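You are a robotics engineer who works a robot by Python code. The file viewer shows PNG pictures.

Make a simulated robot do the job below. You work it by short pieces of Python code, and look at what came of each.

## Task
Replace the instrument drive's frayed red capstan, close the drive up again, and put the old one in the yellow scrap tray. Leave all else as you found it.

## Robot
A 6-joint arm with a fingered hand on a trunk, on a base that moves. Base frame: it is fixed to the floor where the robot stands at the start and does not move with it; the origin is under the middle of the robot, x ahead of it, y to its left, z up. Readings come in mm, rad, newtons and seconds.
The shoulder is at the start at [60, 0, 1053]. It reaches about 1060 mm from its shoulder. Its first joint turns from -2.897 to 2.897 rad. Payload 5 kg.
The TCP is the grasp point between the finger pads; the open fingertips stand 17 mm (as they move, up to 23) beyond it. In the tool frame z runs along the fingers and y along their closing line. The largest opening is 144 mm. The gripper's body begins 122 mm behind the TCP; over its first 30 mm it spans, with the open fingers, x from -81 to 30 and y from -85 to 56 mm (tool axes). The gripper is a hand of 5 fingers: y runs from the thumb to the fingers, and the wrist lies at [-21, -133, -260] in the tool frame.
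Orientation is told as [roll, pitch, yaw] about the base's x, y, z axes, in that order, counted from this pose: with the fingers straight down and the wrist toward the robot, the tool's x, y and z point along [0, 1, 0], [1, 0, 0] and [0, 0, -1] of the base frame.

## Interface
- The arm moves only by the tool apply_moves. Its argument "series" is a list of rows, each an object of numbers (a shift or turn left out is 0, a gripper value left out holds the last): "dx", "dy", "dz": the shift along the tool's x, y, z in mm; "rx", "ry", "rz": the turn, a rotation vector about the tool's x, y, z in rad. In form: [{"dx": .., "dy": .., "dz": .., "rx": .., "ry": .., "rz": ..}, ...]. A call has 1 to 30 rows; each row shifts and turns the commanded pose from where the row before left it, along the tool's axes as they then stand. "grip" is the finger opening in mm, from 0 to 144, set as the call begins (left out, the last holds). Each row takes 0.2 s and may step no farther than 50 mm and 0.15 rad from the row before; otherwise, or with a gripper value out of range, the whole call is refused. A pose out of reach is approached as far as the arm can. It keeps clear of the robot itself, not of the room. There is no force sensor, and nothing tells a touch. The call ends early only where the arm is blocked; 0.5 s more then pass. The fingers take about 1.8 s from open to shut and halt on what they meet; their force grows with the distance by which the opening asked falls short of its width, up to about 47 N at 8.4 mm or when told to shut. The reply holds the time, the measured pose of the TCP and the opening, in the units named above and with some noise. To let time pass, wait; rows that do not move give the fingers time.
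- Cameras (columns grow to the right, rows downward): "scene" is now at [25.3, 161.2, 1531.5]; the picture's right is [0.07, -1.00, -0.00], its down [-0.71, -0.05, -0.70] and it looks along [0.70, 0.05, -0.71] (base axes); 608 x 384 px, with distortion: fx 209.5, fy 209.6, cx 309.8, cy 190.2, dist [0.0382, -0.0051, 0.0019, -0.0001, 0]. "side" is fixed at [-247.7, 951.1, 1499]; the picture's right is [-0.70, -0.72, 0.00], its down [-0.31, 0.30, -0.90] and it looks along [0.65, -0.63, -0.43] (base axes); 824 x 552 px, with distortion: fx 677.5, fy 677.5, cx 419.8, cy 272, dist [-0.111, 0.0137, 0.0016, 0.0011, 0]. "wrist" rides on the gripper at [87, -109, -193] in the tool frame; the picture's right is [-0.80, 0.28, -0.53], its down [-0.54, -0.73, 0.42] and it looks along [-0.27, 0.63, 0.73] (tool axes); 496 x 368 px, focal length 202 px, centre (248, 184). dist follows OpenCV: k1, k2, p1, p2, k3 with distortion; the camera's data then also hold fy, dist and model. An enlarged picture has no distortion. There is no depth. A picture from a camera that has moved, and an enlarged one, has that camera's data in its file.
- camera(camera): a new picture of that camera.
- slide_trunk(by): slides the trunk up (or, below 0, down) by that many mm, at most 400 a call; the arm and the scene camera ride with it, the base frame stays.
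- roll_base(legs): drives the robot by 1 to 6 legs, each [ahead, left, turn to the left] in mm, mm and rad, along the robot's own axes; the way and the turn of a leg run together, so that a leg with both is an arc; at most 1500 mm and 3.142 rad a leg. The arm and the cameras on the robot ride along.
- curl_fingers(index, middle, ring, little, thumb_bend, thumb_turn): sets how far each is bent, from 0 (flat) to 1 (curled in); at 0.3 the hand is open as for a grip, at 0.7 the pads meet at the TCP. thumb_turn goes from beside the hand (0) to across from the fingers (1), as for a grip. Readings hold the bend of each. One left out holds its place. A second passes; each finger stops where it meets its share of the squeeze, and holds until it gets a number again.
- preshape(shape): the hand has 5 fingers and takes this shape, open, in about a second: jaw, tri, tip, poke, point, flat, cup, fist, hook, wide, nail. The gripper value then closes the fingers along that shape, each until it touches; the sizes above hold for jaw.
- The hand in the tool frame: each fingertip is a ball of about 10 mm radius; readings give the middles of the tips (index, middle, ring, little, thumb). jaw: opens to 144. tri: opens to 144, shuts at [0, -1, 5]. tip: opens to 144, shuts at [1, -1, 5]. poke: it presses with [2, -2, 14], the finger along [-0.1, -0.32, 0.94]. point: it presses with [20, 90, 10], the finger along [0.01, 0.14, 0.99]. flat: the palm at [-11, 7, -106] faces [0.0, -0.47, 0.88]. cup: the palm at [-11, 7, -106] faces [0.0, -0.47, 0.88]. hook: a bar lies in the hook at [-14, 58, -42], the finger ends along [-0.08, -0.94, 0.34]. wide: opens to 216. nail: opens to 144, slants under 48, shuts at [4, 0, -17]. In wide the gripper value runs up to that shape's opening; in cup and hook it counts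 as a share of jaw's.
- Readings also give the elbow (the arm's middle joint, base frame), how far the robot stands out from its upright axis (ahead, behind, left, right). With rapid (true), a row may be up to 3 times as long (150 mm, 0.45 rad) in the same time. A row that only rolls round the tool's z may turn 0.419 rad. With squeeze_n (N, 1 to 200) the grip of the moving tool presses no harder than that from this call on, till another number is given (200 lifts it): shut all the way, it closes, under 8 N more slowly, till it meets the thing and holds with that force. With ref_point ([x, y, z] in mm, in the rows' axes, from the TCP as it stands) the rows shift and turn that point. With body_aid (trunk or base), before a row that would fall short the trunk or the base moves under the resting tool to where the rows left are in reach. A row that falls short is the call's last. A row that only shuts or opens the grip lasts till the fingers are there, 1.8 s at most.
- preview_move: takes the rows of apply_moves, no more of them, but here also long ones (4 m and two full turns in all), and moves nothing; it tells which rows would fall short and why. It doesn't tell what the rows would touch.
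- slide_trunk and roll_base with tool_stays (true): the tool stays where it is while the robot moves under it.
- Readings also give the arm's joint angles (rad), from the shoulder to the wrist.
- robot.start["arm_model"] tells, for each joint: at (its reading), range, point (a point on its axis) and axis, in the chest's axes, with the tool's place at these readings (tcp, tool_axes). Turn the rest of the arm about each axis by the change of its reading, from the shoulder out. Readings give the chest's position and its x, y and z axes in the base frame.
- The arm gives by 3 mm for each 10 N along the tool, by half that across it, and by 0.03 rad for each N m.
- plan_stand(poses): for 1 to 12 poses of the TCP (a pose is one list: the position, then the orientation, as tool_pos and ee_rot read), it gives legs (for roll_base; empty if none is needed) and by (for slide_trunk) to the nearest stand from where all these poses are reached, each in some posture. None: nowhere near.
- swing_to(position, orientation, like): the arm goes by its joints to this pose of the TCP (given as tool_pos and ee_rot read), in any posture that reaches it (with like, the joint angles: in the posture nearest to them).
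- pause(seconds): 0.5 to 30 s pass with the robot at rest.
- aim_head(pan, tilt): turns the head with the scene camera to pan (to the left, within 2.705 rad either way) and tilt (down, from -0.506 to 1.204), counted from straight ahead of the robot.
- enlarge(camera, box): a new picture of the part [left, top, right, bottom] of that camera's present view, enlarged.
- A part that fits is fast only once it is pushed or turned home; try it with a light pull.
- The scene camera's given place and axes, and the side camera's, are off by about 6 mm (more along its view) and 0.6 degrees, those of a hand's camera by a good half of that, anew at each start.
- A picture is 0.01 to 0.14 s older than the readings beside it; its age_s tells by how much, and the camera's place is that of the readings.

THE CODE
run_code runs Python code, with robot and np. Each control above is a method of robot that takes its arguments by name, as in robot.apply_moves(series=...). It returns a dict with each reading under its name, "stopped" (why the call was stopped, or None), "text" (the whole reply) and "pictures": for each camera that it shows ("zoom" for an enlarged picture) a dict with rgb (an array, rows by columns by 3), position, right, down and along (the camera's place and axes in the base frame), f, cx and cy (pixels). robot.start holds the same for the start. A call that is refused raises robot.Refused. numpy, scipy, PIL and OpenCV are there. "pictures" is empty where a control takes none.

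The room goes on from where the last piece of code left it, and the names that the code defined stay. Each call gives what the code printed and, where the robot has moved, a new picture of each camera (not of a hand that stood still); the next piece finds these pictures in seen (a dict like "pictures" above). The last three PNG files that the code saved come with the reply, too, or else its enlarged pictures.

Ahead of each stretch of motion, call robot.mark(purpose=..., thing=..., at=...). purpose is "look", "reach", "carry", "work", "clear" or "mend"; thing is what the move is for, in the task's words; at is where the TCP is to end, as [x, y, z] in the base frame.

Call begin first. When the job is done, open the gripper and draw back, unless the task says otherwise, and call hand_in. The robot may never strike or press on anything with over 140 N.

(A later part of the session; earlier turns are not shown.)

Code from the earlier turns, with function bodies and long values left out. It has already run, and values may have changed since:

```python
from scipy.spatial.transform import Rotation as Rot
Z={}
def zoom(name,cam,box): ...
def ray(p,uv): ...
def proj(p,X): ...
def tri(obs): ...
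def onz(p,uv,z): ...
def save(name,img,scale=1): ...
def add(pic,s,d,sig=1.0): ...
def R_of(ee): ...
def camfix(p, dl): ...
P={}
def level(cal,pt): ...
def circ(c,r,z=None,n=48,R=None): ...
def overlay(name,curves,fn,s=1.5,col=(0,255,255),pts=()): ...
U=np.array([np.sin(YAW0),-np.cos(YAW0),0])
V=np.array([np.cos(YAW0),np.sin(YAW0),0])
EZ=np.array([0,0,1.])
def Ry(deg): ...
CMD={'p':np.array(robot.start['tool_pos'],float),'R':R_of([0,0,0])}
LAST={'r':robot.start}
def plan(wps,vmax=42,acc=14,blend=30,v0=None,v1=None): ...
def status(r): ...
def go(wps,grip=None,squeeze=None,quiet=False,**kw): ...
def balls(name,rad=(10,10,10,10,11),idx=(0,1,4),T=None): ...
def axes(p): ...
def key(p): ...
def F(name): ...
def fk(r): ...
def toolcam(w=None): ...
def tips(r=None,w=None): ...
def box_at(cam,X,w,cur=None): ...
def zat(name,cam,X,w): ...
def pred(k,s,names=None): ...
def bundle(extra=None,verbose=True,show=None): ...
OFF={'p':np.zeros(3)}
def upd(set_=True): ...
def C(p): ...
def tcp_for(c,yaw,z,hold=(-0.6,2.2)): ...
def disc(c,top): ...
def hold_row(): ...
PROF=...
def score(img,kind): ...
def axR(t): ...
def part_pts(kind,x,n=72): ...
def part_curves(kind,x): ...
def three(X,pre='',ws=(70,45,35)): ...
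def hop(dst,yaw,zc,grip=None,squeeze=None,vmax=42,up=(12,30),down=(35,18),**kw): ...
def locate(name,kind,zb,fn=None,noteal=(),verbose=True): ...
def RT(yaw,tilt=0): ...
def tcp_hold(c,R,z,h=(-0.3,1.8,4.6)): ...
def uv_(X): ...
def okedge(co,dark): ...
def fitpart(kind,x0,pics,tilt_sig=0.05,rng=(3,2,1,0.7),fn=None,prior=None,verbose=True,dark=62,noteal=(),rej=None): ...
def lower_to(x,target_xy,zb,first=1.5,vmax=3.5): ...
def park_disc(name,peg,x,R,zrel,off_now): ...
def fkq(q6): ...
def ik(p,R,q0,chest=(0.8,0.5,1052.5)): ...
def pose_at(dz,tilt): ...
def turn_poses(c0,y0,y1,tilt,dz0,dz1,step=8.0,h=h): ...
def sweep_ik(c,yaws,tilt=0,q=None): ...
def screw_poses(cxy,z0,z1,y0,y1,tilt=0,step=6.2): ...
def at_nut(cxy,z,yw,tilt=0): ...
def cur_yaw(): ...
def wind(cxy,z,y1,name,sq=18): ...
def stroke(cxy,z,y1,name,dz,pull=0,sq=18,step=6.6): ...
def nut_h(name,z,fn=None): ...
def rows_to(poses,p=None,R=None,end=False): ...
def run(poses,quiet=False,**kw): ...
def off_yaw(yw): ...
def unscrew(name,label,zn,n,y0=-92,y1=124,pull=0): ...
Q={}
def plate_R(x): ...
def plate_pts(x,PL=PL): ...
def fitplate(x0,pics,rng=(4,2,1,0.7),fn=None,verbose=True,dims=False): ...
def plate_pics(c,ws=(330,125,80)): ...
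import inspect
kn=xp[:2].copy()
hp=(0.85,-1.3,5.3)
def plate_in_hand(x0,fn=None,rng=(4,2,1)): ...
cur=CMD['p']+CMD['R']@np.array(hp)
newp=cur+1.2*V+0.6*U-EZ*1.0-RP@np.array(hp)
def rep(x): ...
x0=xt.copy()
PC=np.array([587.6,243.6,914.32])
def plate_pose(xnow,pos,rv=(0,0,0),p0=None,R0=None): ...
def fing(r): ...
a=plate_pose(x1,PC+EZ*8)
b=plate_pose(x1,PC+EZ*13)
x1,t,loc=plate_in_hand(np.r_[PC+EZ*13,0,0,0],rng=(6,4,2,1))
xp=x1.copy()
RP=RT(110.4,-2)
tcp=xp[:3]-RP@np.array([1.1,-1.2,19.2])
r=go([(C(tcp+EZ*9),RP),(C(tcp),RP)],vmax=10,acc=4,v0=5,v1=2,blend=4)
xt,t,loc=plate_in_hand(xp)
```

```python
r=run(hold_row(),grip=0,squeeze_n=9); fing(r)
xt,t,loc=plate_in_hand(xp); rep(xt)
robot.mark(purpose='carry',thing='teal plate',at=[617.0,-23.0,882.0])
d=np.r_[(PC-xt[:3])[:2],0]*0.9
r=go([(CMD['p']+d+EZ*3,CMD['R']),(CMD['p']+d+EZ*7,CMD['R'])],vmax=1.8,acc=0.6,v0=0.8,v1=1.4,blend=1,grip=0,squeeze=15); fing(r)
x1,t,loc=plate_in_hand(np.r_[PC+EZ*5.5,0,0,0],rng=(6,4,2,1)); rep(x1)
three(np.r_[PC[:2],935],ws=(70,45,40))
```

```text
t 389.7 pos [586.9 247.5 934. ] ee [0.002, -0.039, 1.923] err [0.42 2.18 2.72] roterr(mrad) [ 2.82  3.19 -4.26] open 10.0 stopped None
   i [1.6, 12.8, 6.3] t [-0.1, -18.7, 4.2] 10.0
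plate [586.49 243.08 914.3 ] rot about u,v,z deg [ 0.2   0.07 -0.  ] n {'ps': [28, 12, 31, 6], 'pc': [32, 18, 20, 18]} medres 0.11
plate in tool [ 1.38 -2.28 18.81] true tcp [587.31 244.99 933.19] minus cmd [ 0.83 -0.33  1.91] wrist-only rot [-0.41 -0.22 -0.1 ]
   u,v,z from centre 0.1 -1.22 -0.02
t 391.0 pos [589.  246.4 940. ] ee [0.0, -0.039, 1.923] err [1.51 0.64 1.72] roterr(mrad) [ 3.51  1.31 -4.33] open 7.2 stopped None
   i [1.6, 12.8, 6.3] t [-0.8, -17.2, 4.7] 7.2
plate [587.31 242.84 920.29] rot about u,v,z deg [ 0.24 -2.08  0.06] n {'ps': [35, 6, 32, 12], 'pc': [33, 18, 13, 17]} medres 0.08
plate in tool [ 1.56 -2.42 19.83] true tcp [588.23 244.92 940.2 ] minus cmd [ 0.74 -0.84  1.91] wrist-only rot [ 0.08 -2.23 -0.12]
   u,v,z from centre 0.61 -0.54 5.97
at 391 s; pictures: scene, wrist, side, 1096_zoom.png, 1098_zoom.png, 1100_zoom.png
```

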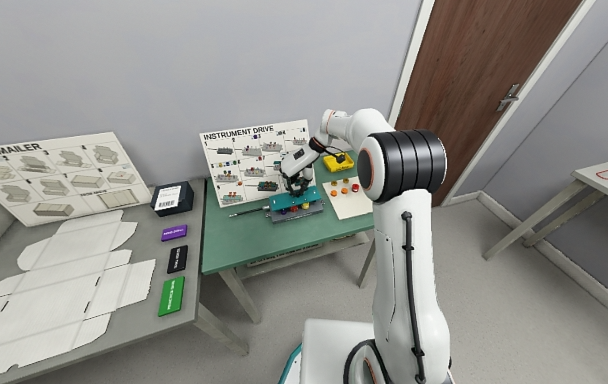

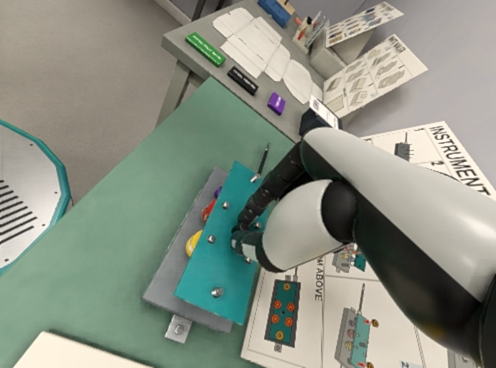

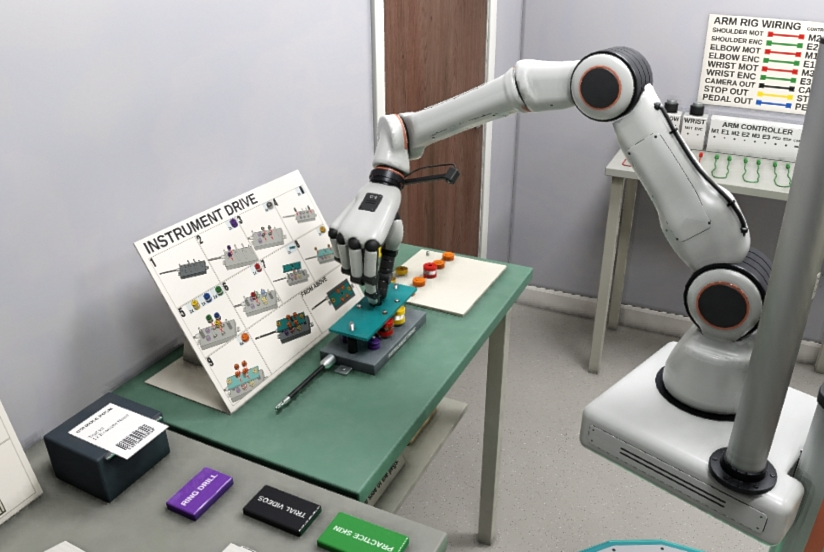

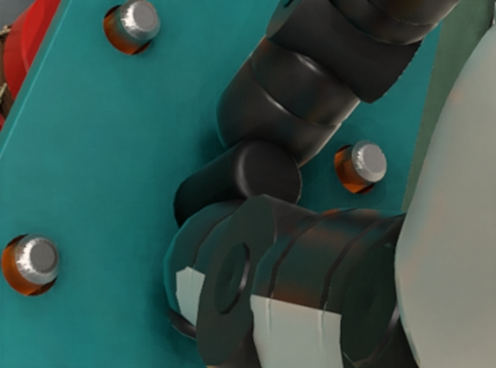

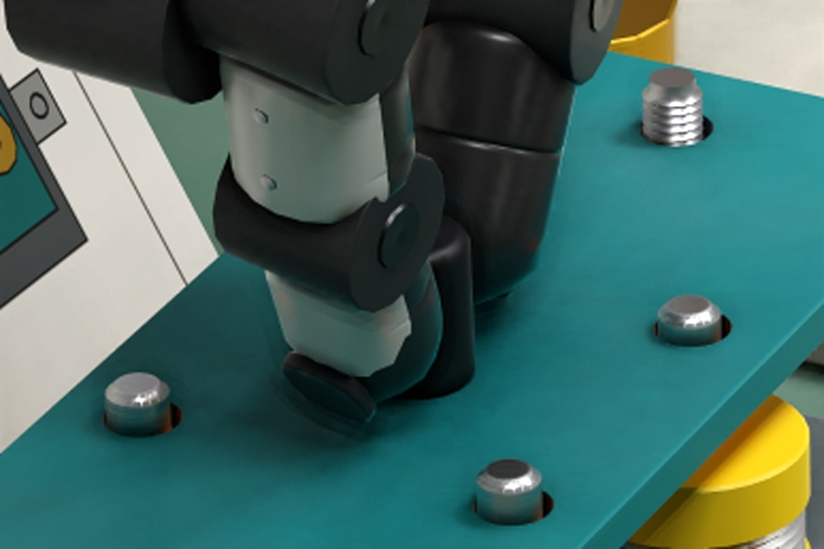

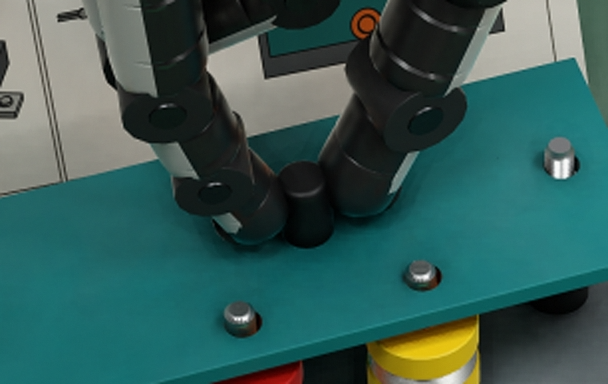

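```python
PC=np.array([587.6,243.6,914.32])-0.3*V
def step_up(x,dz,sp=2.0):
    d=np.r_[(PC-x[:3])[:2],0]*0.9
    r=go([(CMD['p']+d+EZ*np.sign(dz)*2,CMD['R']),(CMD['p']+d+EZ*dz,CMD['R'])],vmax=sp,acc=0.8,v0=1,v1=1.4,blend=1); fing(r)
    x0=x.copy(); x0[2]+=dz
    x,t,loc=plate_in_hand(x0,rng=(6,4,2,1)); rep(x); return x
x1=step_up(x1,7)
_=three(np.r_[PC[:2],935],ws=(120,100,70))
```

```text
t 392.4 pos [589.  246.6 948.1] ee [0.0, -0.039, 1.923] err [1.51 0.26 2.79] roterr(mrad) [ 3.51  1.31 -4.33] open 7.1 stopped None
   i [1.6, 12.8, 6.3] t [-0.8, -17.2, 4.7] 7.1
plate [587.55 243.88 928.56] rot about u,v,z deg [ 0.09 -1.73  0.41] n {'ps': [34, 8, 32, 14], 'pc': [32, 18, 11, 17]} medres 0.07
plate in tool [ 1.84 -2.62 18.84] true tcp [588.65 246.28 947.49] minus cmd [ 1.16 -0.06  2.18] wrist-only rot [-0.63 -2.39  0.28]
   u,v,z from centre -0.28 0.05 14.24
at 392 s; pictures: scene, wrist, side, 1110_zoom.png, 1112_zoom.png, 1114_zoom.png
```

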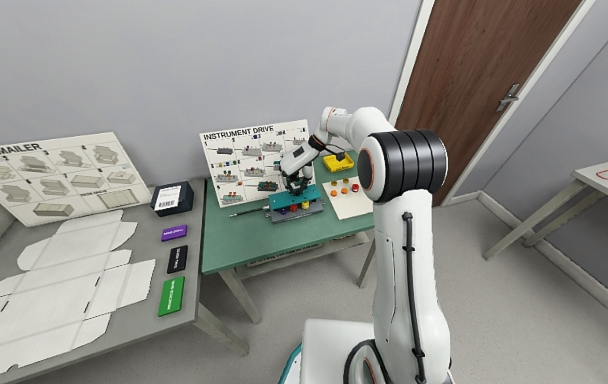

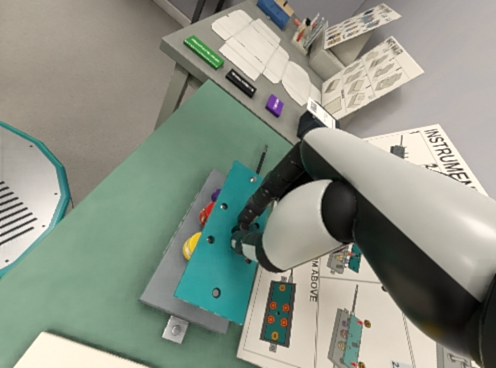

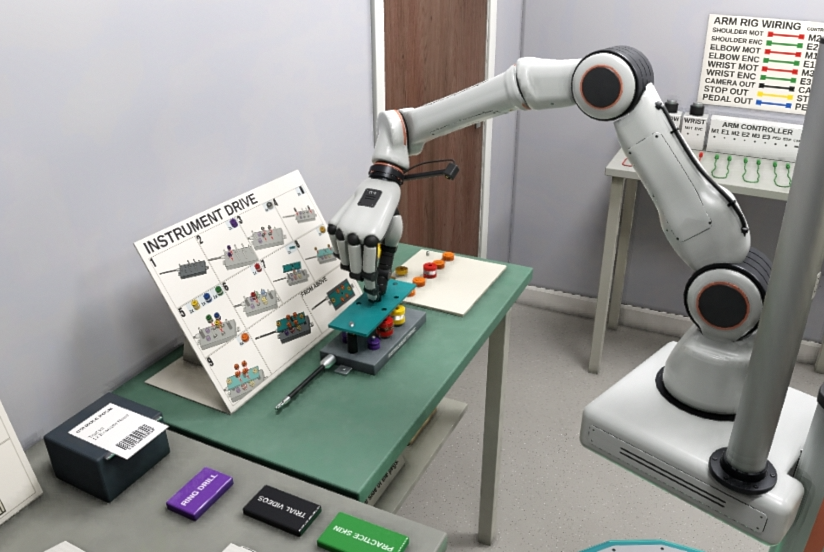

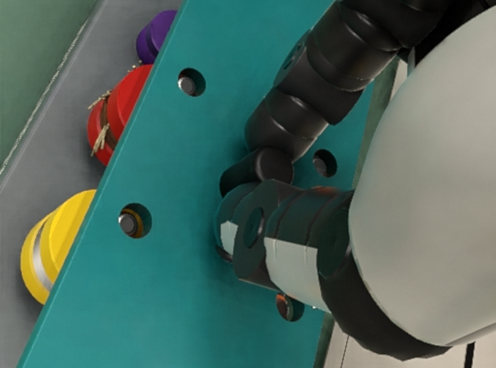

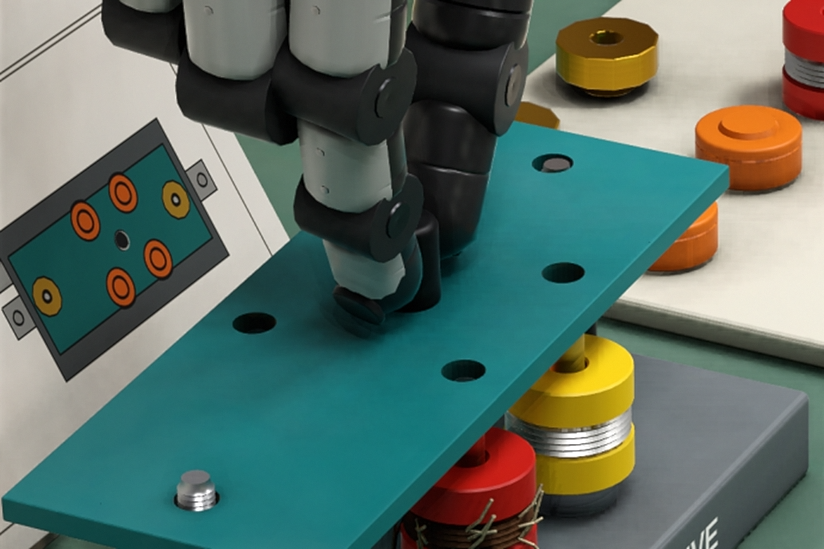

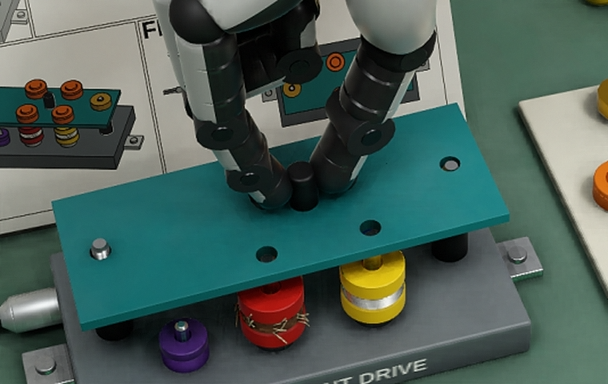

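```python
d=0.25*U+0.25*V
r=go([(CMD['p']+d+EZ*2,CMD['R']),(CMD['p']+d+EZ*20,CMD['R'])],vmax=2.6,acc=0.8,v0=1.2,v1=2,blend=1); fing(r)
x0=x1.copy(); x0[2]+=20
x1,t,loc=plate_in_hand(x0,rng=(6,4,2,1)); rep(x1)
_=three(np.r_[PC[:2],940],ws=(120,110,100))
```

```text
t 394.6 pos [589.2 248.5 966.4] ee [0.0, -0.039, 1.923] err [1.36 2.24 1.09] roterr(mrad) [ 3.51  1.31 -4.33] open 7.1 stopped None
   i [1.6, 12.8, 6.3] t [-0.8, -17.2, 4.7] 7.1
plate [587.17 244.03 947.5 ] rot about u,v,z deg [ 0.28 -1.75  0.5 ] n {'ps': [32, 12, 24, 14], 'pc': [19, 18, 10, 18]} medres 0.07
plate in tool [ 1.26 -2.22 20.97] true tcp [587.88 245.78 968.54] minus cmd [ 0.04 -0.48  3.23] wrist-only rot [-0.2  -1.49  0.69]
   u,v,z from centre -0.55 -0.25 33.18
at 395 s; pictures: scene, wrist, side, 1124_zoom.png, 1126_zoom.png, 1128_zoom.png
```

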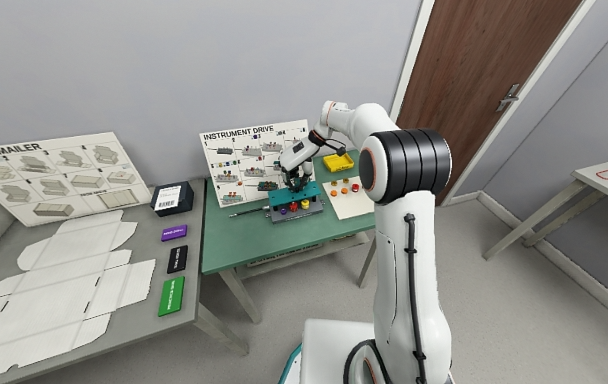

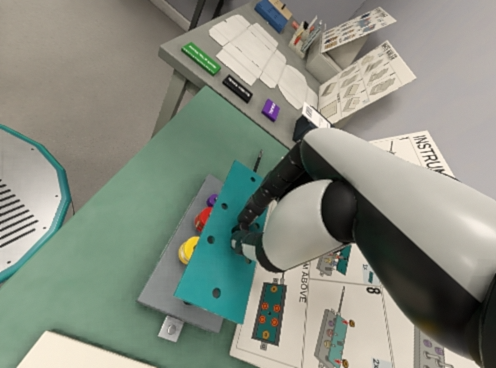

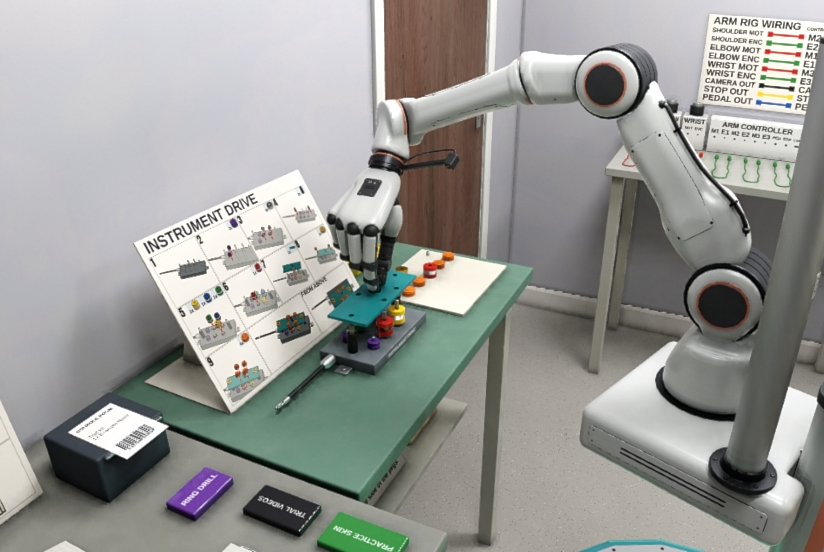

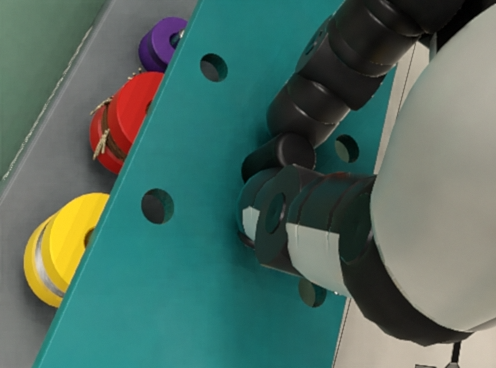

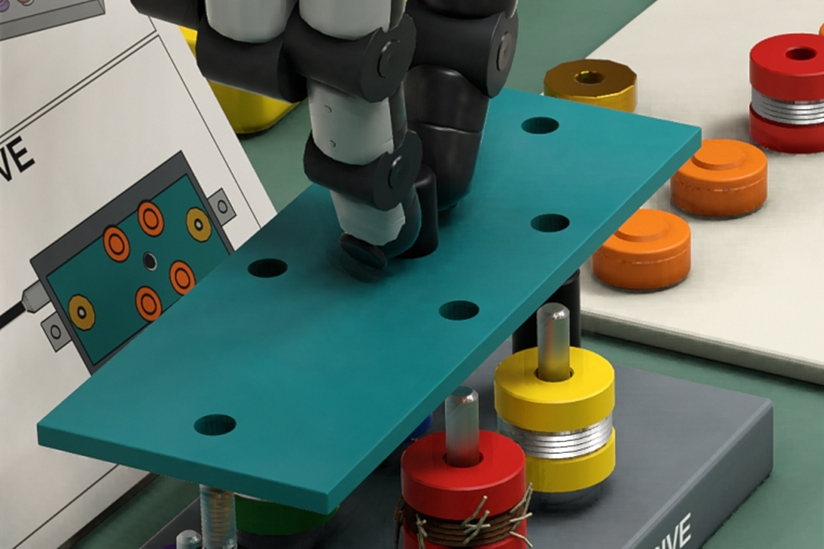

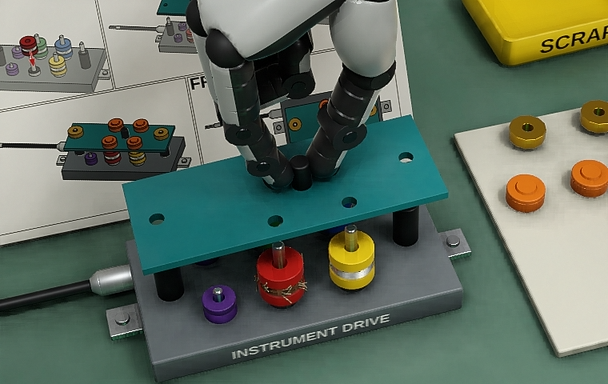

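```python
PK=np.array([617.,-23.]); rvK=np.array([0,0,np.radians(-1.5)])
a=plate_pose(x1,x1[:3]+EZ*9,x1[3:]); b=plate_pose(x1,np.r_[PK,x1[2]+9],rvK); c=plate_pose(x1,np.r_[PK,863.3+9],rvK)
poses=plan([a,b,c],blend=[(7,20),(45,45)],vmax=28,acc=3.5,v0=2.5,v1=2.5)
pv=robot.preview_move(series=rows_to(poses)); print(pv['text'],len(poses))
assert 'every row is in reach' in pv['text']
robot.mark(purpose='carry',thing='teal plate',at=[617.0,-23.0,883.0])
r=run(poses); fing(r); print(r['joint angles'])
x2,t,loc=plate_in_hand(np.r_[PK,872.3,rvK],rng=(10,6,4,2,1),fn='pl')
```

```text
every row is in reach
fingertips at the last pose, as now bent (base frame): [[613.0, -9.0, 887.0], [633.0, -24.0, 975.0], [657.0, -20.0, 984.0], [673.0, -17.0, 991.0], [624.0, -36.0, 887.0]] 20
t 399.3 pos [618.8 -21.  892.2] ee [0.004, -0.067, 1.897] err [0.8  0.42 2.08] roterr(mrad) [ 1.03 -0.46  4.74] open 7.1 stopped None
   i [2.3, 10.9, 6.2] t [-0.8, -17.2, 4.7] 7.1
[0.244, 0.716, 0.0, 1.321, -0.021, 1.878, -2.889]
plate [617.8  -25.95 872.52] rot about u,v,z deg [-0.4  -0.47 -2.12] n {'ps': [36, 13, 13, 18], 'pc': [18, 29, 18, 48]} medres 0.06
plate in tool [ 1.12 -2.08 21.08] true tcp [618.71 -24.91 893.69] minus cmd [ 0.7  -3.49  3.57] wrist-only rot [-1.27 -0.49 -2.09]
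at 399 s; pictures: scene, wrist, side, pl.png
```

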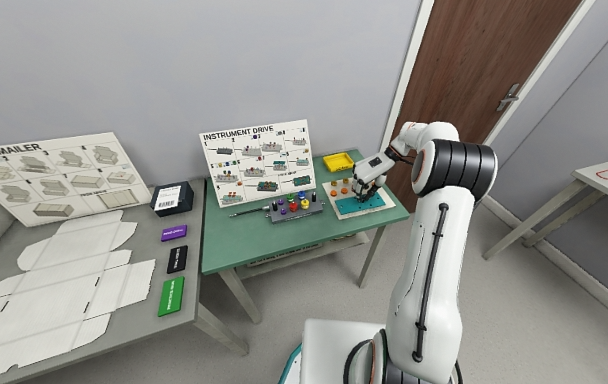

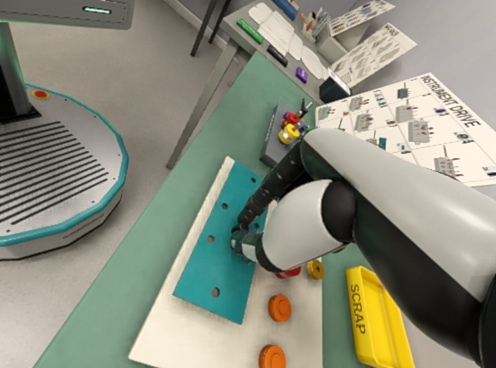

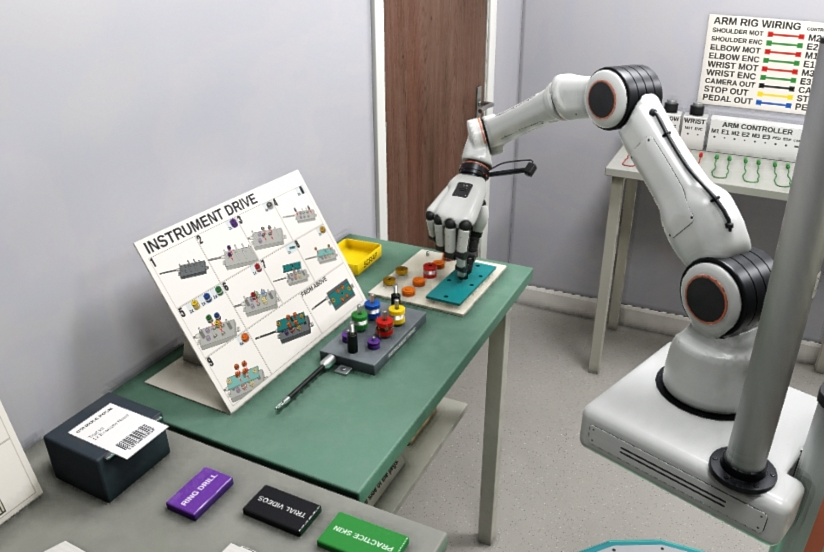

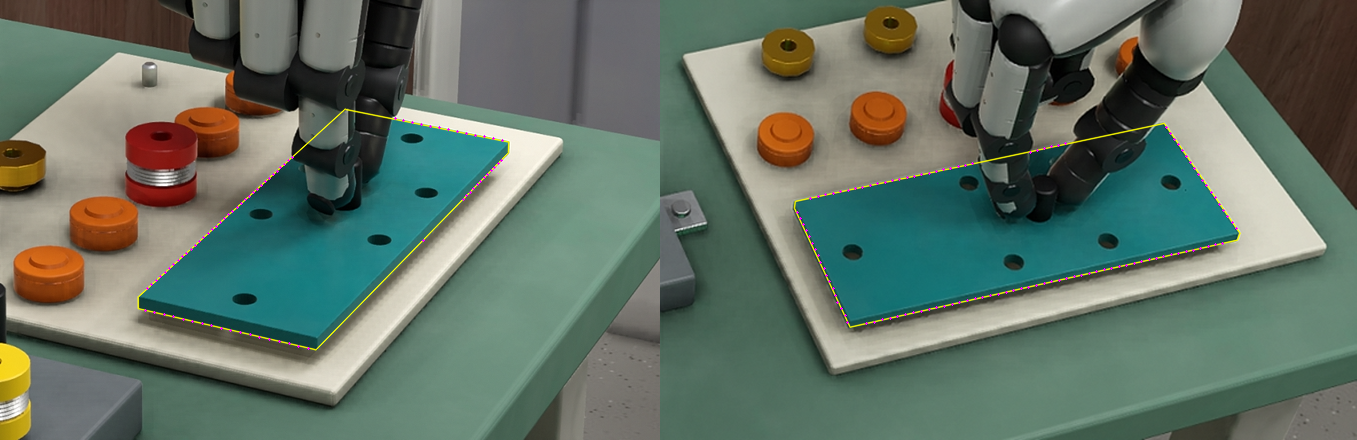

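```python
r=go([(CMD['p']-EZ*9.8,CMD['R'])],vmax=3.5,acc=1.5,v0=2.5,v1=1.2); fing(r)
robot.mark(purpose='clear',thing='teal plate',at=[619.0,-23.0,930.0])
r=run(hold_row(),grip=22); fing(r)
xk,t,loc=plate_in_hand(np.r_[x2[:2],863.3,0,0,x2[5]],rng=(6,4,2,1))
PLATE_PARK=dict(x=xk.copy(),cmd=CMD['p'].copy(),R=CMD['R'].copy(),loc=loc.copy()); print(PLATE_PARK)
zat('a','side',np.r_[Q['pinNL'][:2],895]+V*15,60); zat('b','scene',np.r_[Q['pinNL'][:2],895]+V*15,75)
save('a',Z['a']['rgb'],1.5); save('b',Z['b']['rgb'],2)
```

```text
t 400.3 pos [618.1 -21.5 883.8] ee [0.004, -0.067, 1.897] err [ 0.16 -0.11  3.49] roterr(mrad) [ 1.03 -0.46  4.74] open 7.2 stopped None
   i [2.3, 10.9, 6.2] t [-0.8, -17.2, 4.7] 7.2
t 401.8 pos [618.  -21.3 883.3] ee [0.007, -0.065, 1.896] err [0.06 0.09 2.99] roterr(mrad) [-1.81  1.74  3.93] open 27.3 stopped None
   i [-0.2, 21.6, 6.0] t [0.2, -26.1, 3.7] 27.3
plate [617.27 -24.55 863.5 ] rot about u,v,z deg [ 0.15  0.02 -2.1 ] n {'ps': [18, 32, 12], 'pc': [18, 31, 17, 48]} medres 0.06
plate in tool [ 1.04 -2.36 20.27] true tcp [618.04 -23.19 883.88] minus cmd [ 0.1  -1.8   3.57] wrist-only rot [-1.18 -0.12 -2.11]
{'x': array([617.27, -24.55, 863.5 ,   0.  ,  -0.  ,  -0.04]), 'cmd': array([617.94, -21.39, 880.31]), 'R': array([[-0.95, -0.32, -0.03],
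       [-0.32,  0.95,  0.06],
       [ 0.  ,  0.07, -1.  ]]), 'loc': array([ 1.04, -2.36, 20.27])}
at 402 s; pictures: scene, wrist, side, a.png, b.png
```

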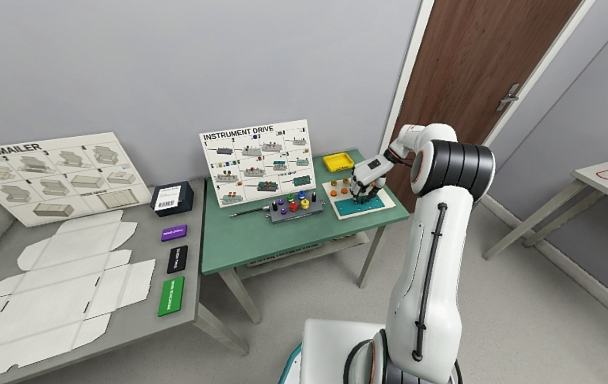

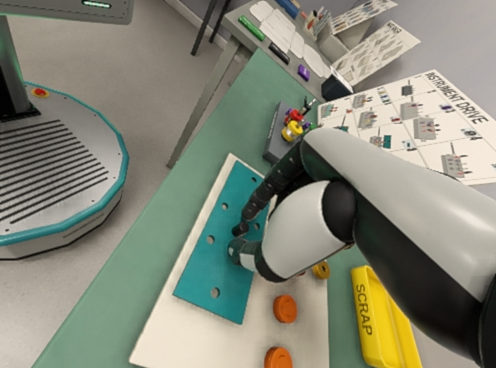

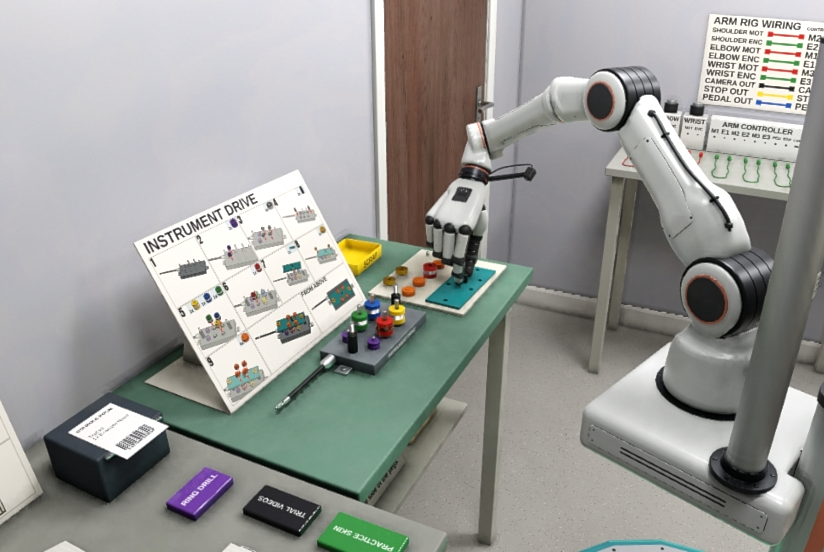

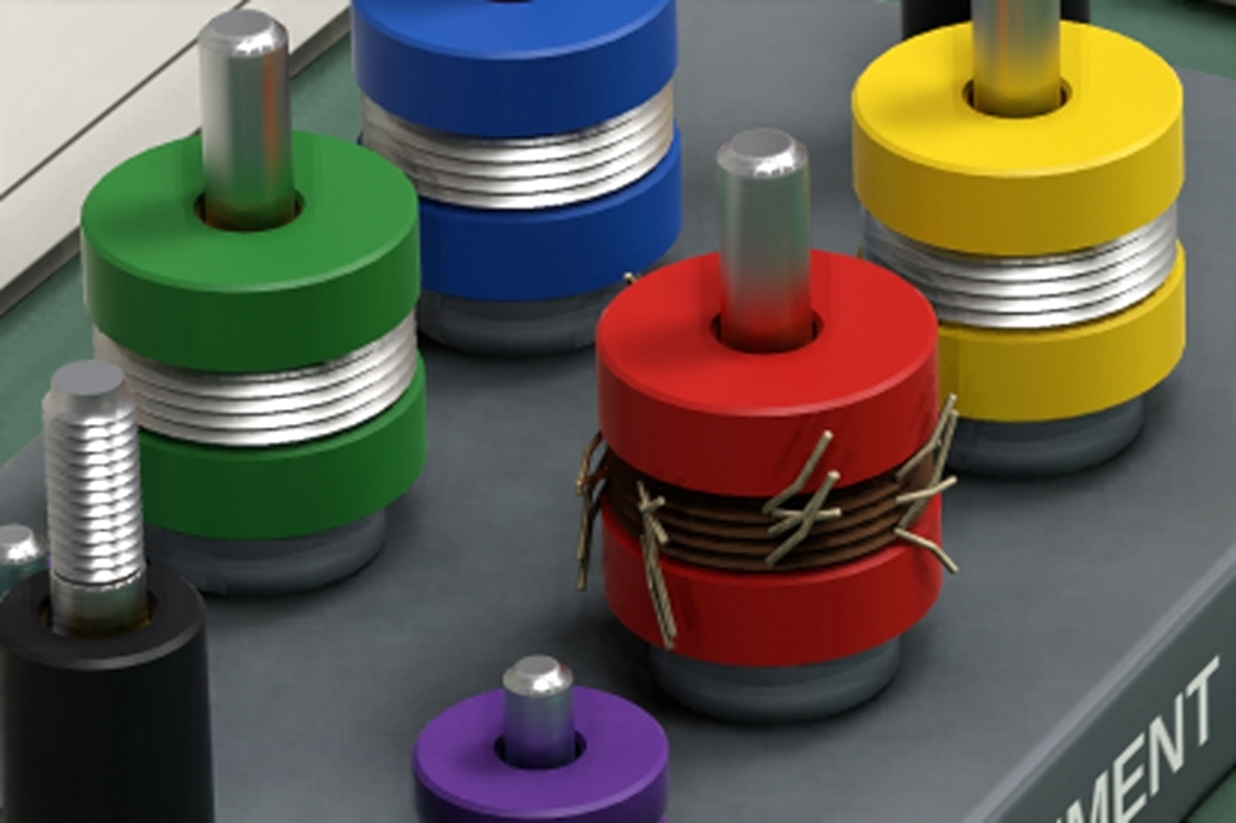

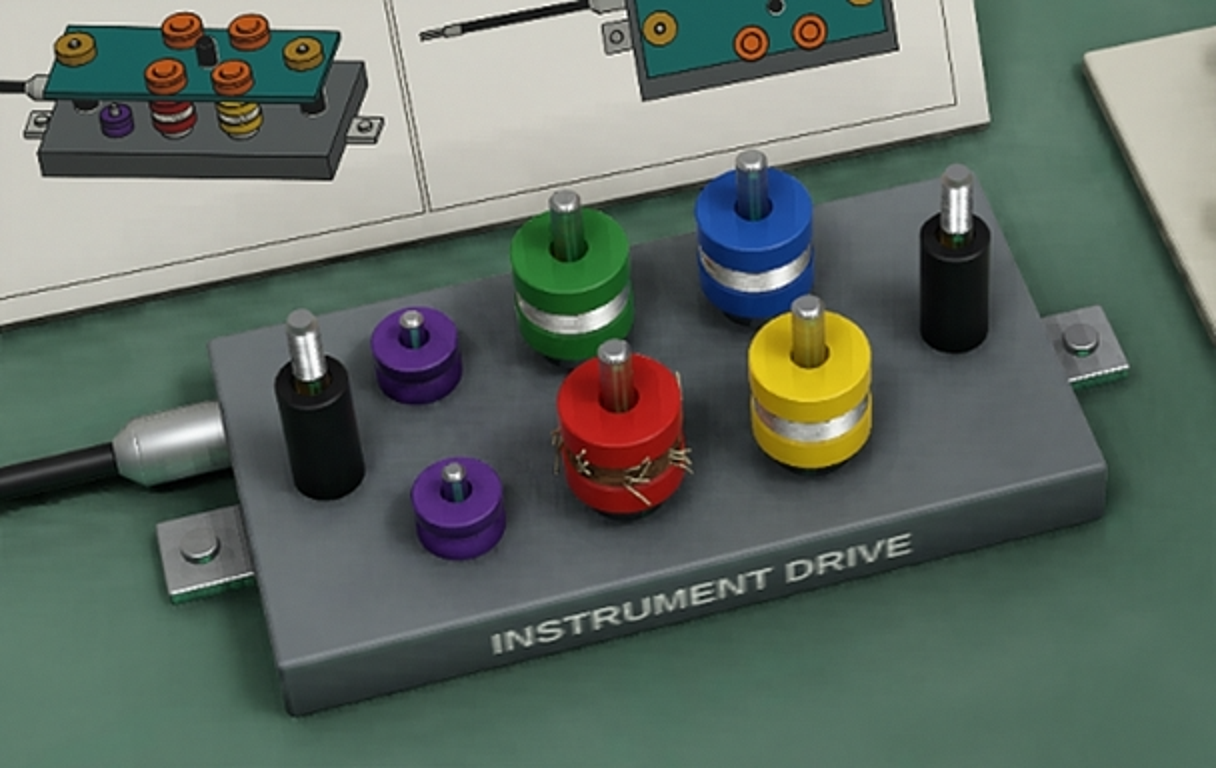

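```python
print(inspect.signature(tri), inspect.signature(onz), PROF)
def ray(name,uv):
    p=F(name); d=p['right']*(uv[0]-p['cx'])/p['f']+p['down']*(uv[1]-p['cy'])/p['f']+p['along']; return p['position'],d/np.linalg.norm(d)
def tri2(obs):
    A=np.zeros((3,3)); b=np.zeros(3)
    for n,uv in obs:
        o,d=ray(n,uv); M=np.eye(3)-np.outer(d,d); A+=M; b+=M@o
    return np.linalg.solve(A,b)
def uvz(X): d=X-np.array([587.6,243.6,0]); return np.array([d@U,d@V,X[2]])
pp=tri2([('a',(538/1.5,667/1.5)),('b',(454/2,469/2))]); print('purple pin',pp,uvz(pp))
pt=tri2([('a',(541/1.5,747/1.5)),('b',(457/2,492/2))]); print('purple top',pt,uvz(pt))
rp=tri2([('a',(763/1.5,141/1.5)),('b',(614/2,348/2))]); print('red pin',rp,uvz(rp))
zat('s','side',np.r_[Q['pinNL'][:2],893],35); zat('c','scene',np.r_[Q['pinNL'][:2],893],30)
xo=fitpart('cap',np.r_[Q['pinNL'][:2],879],['s','c'],fn='old')
zat('s','side',np.r_[P['cap'][:2],872],35); zat('c','scene',np.r_[P['cap'][:2],872],30)
zat('t','scene',np.array([885,67,870.]),90); save('tray',Z['t']['rgb'],2)
zat('t2','side',np.array([885,67,870.]),90); save('tray2',Z['t2']['rgb'],1.3)
```

```text
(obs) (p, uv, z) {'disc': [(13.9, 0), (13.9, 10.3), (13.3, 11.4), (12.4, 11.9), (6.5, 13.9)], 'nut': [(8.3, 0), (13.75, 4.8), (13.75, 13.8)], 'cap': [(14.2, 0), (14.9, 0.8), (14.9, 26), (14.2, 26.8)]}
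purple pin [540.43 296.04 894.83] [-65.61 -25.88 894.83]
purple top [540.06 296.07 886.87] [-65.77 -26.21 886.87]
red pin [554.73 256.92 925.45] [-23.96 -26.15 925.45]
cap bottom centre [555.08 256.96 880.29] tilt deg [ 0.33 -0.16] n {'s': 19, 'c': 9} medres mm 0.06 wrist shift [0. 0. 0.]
at 402 s; pictures: old.png, tray.png, tray2.png
```

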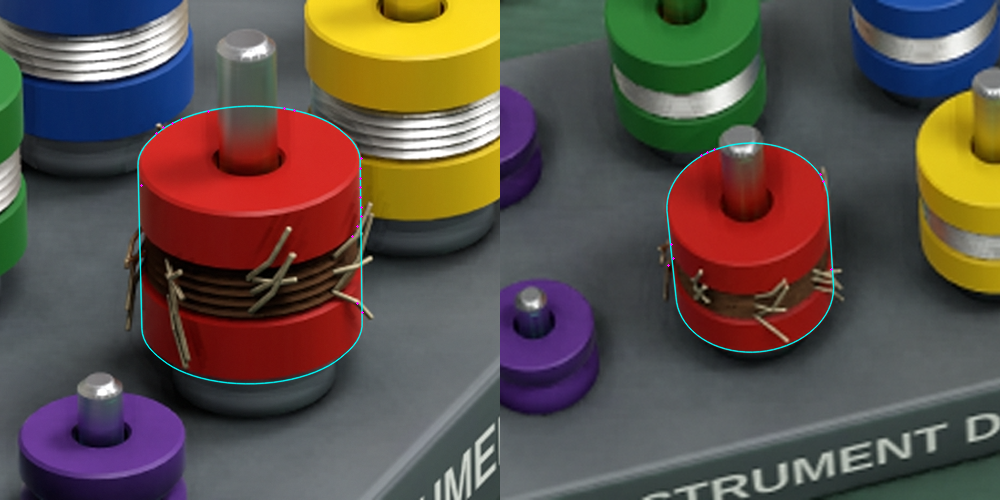

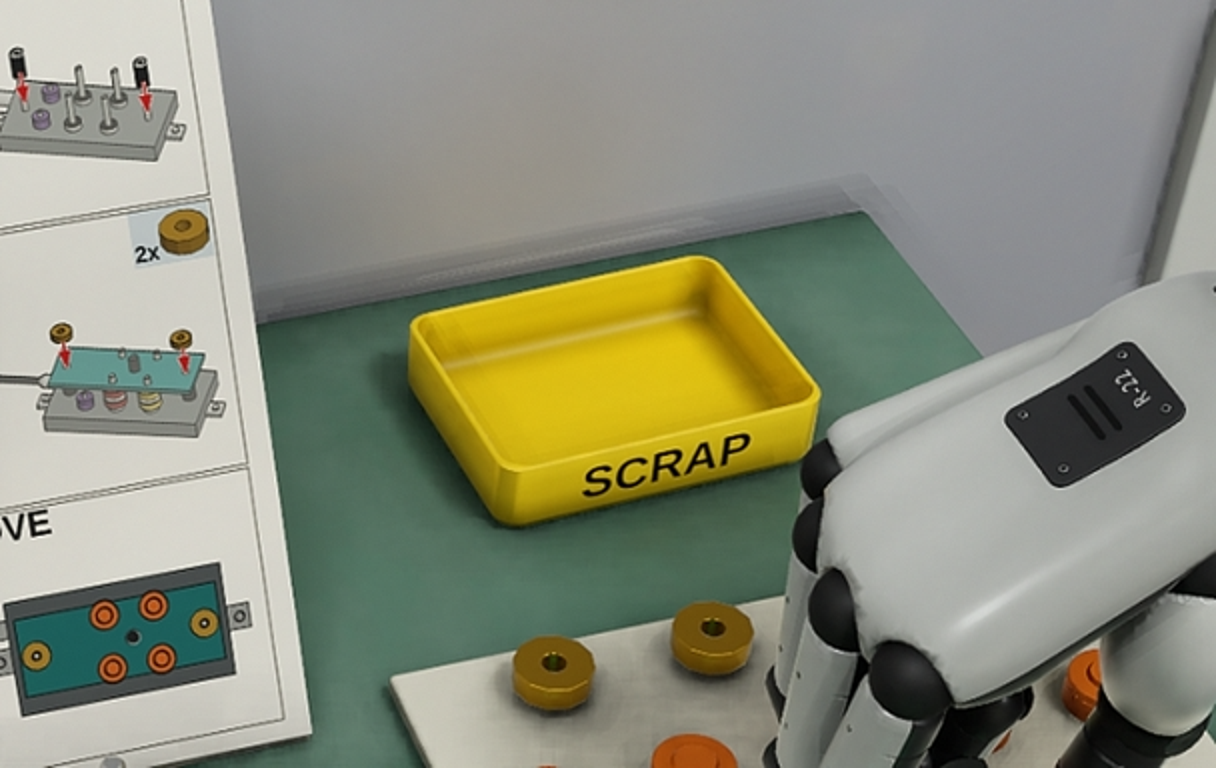

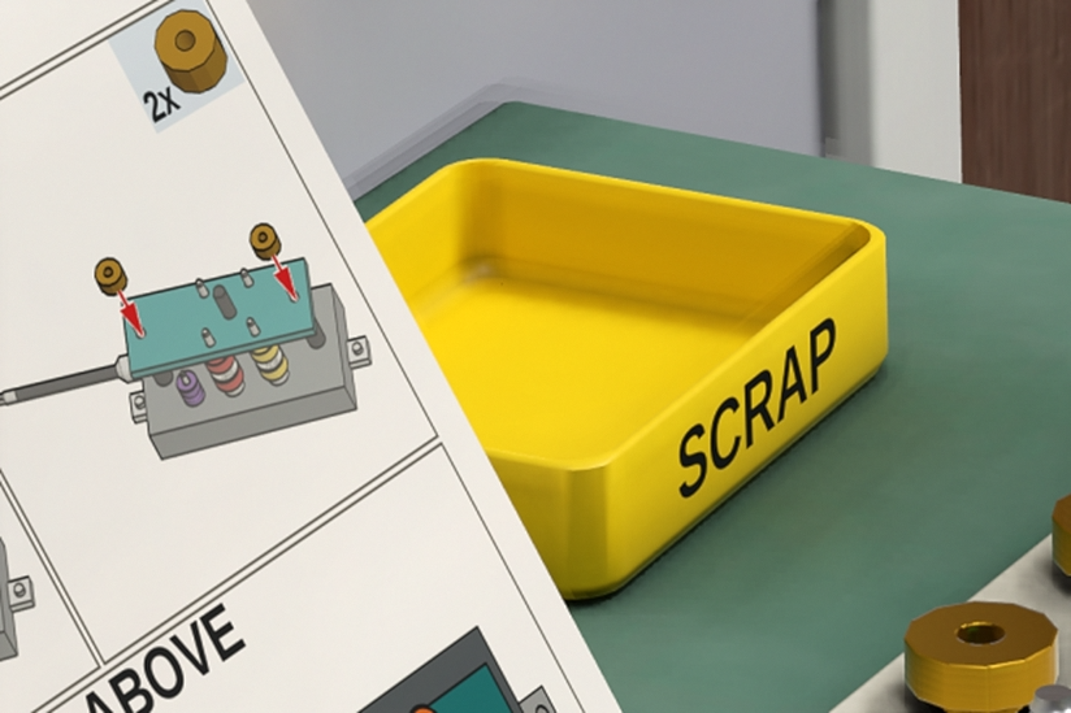

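```python
O0=np.array([587.6,243.6,0])
def W_(u,v): return (O0+u*U+v*V)[:2]
CYL={'yellow':(W_(24,-26),15,880,907.1),'green':(W_(-24,26),15,880,907.1),'blue':(W_(24,26),15,880,907.1),
     'pinY':(W_(24,-26),4,880,925.3),'pinG':(W_(-24,26),4,880,925.3),'pinB':(W_(24,26),4,880,925.3),
     'purN':(W_(-65.7,-26),10.5,872,887),'purNp':(W_(-65.7,-26),2.7,872,895),'purF':(W_(-65.7,26),10.5,872,887),'purFp':(W_(-65.7,26),2.7,872,895),
     'spL':(W_(-94.4,0),8,872,909.3),'postL':(W_(-94.4,0),4,872,931.3)}
def dcyl(X,c):
    a=np.maximum(np.linalg.norm(X[:,:2]-c[0],axis=1)-c[1],0); b=np.maximum(X[:,2]-c[3],0); return np.hypot(a,b)
def hand_sph(yi,yt):
    S=[]
    for x,y,z,r,s in[(12.3,yi,5,9.7,1),(-12.5,yi,5,9.7,1),(0,-yt,4.2,11,-1)]:
        d=np.array([0,s*np.sin(0.58),-np.cos(0.58)]); b=np.array([x,y,z])
        for t in np.linspace(0,22,8): S.append(np.r_[b+d*t,r])
        e=b+d*22
        for xx in(-4,4): S.append(np.r_[e+[xx,0,0],9])
        d2=np.array([0,s*0.3,-0.95])
        for t in np.linspace(0,25,6): S.append(np.r_[e+d2*t,r])
        for xx in(-3,3): S.append(np.r_[b+[xx,s*1.5,10.5],2.5])
    return np.array(S)
def clear(c,R,z,yi,yt,cyl=CYL):
    p=tcp_hold(c,R,z); S=hand_sph(yi,yt); X=p+S[:,:3]@R.T
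    return {k:round(float((dcyl(X,v)-S[:,3]).min()),1) for k,v in cyl.items()}
for yw in[55,60,64,68,72,76,80,-20,-25,-30]:
    d=clear(Q['pinNL'],RT(yw),900,27.5,28.5); print(yw,sorted(d.items(),key=lambda a:a[1])[:4])
cs=[onz(F('t'),np.array(uv)/2,880.) for uv in[(410,318),(706,250),(826,397),(507,478)]]; print(cs,np.mean(cs,0))
print(tri2([('t',(706/2,257/2)),('t2',(468/1.3,160/1.3))]),tri2([('t',(511/2,472/2)),('t2',(580/1.3,469/1.3))]))
```

```text
55 [('green', -3.8), ('pinG', 1.3), ('purN', 6.3), ('purNp', 9.9)]
60 [('green', -1.9), ('purN', 3.9), ('pinG', 4.1), ('purNp', 7.7)]
64 [('green', -0.1), ('purN', 2.1), ('purNp', 6.1), ('pinG', 6.7)]
68 [('purN', 0.7), ('green', 1.8), ('purNp', 4.6), ('yellow', 6.8)]
72 [('purN', -0.1), ('purNp', 3.4), ('green', 3.9), ('yellow', 4.3)]
76 [('purN', -0.4), ('yellow', 1.9), ('purNp', 2.4), ('green', 6.0)]
80 [('yellow', -0.6), ('purN', -0.4), ('purNp', 1.8), ('pinY', 7.7)]
-20 [('green', -1.9), ('yellow', -0.3), ('pinG', 4.2), ('pinY', 8.4)]
-25 [('yellow', -2.9), ('green', 0.3), ('pinY', 4.9), ('pinG', 7.4)]
-30 [('yellow', -5.2), ('pinY', 1.5), ('green', 2.8), ('purN', 9.7)]
[array([908.3 , 137.09, 880.  ]), array([957.85,  21.43, 880.  ]), array([866.95, -17.15, 880.  ]), array([814.79, 101.27, 880.  ])] [886.97  60.66 880.  ]
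[954.46  28.34 879.97] [823.13 105.65 877.68]
at 402 s; pictures: none, as the robot has not moved
```

```python
RC=RT(71,-3); cN=np.array([554.85,257.0])
print(sorted(clear(cN,RC,900.5,27.5,28.5).items(),key=lambda a:a[1])[:4])
robot.mark(purpose='clear',thing='teal plate',at=[612.0,10.0,945.0])
go([(CMD['p']+EZ*45,CMD['R']),(CMD['p']+np.array([-8,35,70]),RT(100,-3))],blend=[(22,30)],vmax=42,acc=14)
r=robot.preshape(shape='tri'); LAST['r']=r
OFF['p']=np.array([0.9,0.6,2.2])
tg=tcp_hold(cN,RC,900.5)
robot.mark(purpose='reach',thing='frayed red capstan',at=[float(a) for a in tg])
r=go([(C(np.r_[CMD['p'][:2]*0.6+tg[:2]*0.4,975]),RT(88,-3)),(C(np.r_[tg[:2],975]),RC),(C(np.r_[tg[:2],946]),RC)],blend=[40,(40,20)],grip=35,squeeze=20,vmax=36,acc=12)
print(r['fingertips'],r['opening'],r['joint angles'])
t=locate(cN,'cap',880.3,fn='l')
```

```text
[('purN', 1.7), ('green', 3.6), ('purNp', 4.5), ('yellow', 4.8)]
t 403.2 pos [610.2  15.  950.8] ee [0.0, -0.047, 1.747] err [0.22 1.35 0.54] roterr(mrad) [-5.63 -1.47  1.99] open 20.8 stopped None
t 407.5 pos [554. 256. 946.] ee [0.004, -0.051, 1.239] err [0.99 1.38 2.23] roterr(mrad) [-0.38  4.21 -0.09] open 35.1 stopped None
[[12.2, 26.9, 5.0], [-13.3, 28.3, 6.1], [-36.0, -9.6, -79.4], [-51.0, -11.5, -88.5], [0.1, -28.2, 4.2]] 35.1 [-0.23, 0.215, 0.0, 1.932, 0.63, 0.923, -1.824]
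cap bottom centre [556.57 257.1  880.26] tilt deg [-0. -0.] n {'w': 16} medres mm 0.07 wrist shift [0. 0. 0.]
tcp by camera data [555.41 255.43 946.36] by landmark [553.69 255.33 946.39] minus cmd [0.69 0.71 2.62]
at 408 s; pictures: scene, wrist, side, l.png
```

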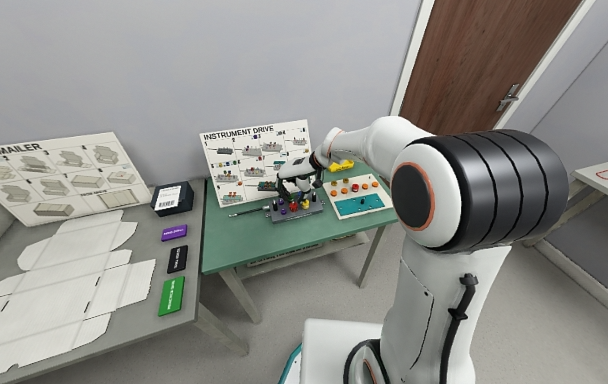

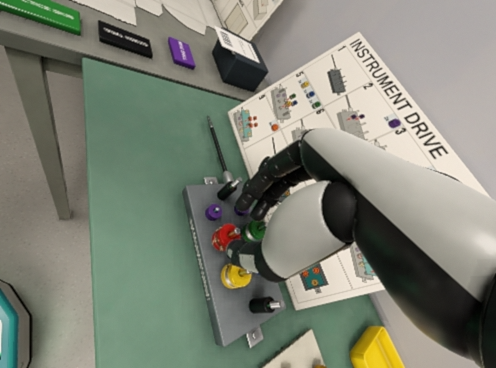

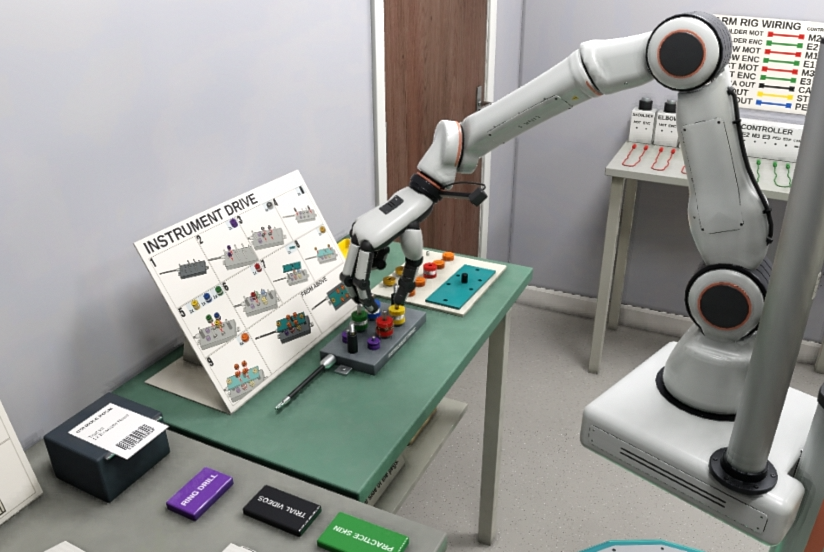

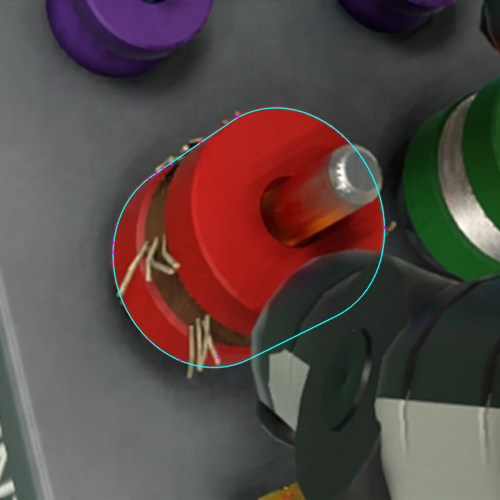

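```python
OFF['p']=np.array([0.75,0.7,2.5])
r=go([(C(tg),RC)],vmax=14,acc=5,v0=6,v1=2.5)
r=run(hold_row(),grip=0,squeeze_n=20); print(r['fingertips'],r['opening'])
robot.mark(purpose='work',thing='frayed red capstan',at=[float(tg[0]),float(tg[1]),float(tg[2]+10)])
r=go([(CMD['p']+EZ*9,RC)],vmax=3,acc=1.5,v0=1.5,v1=2); print(r['fingertips'],r['opening'])
pics=three(np.r_[cN,900],ws=(70,45,45))
```

```text
t 409.0 pos [553.7 255.8 904.1] ee [0.006, -0.052, 1.24] err [0.55 1.36 1.59] roterr(mrad) [1.21 5.78 1.02] open 35.1 stopped None
t 410.1 pos [553.8 255.9 904.3] ee [0.004, -0.052, 1.241] err [0.65 1.46 1.79] roterr(mrad) [0.56 3.89 1.92] open 23.2 stopped None
[[12.1, 20.3, 4.7], [-11.8, 21.0, 5.8], [-36.0, -9.6, -79.4], [-52.1, -10.7, -88.6], [0.5, -21.9, 4.7]] 23.2
t 411.4 pos [554.2 255.5 913.2] ee [0.004, -0.052, 1.24] err [1.04 1.04 1.68] roterr(mrad) [0.56 3.89 0.92] open 21.2 stopped None
[[11.3, 19.7, 5.0], [-13.5, 19.6, 6.3], [-35.4, -7.1, -91.1], [-52.0, -8.3, -100.0], [0.1, -20.8, 4.1]] 21.2
at 411 s; pictures: scene, wrist, side, 1178_zoom.png, 1180_zoom.png, 1182_zoom.png
```

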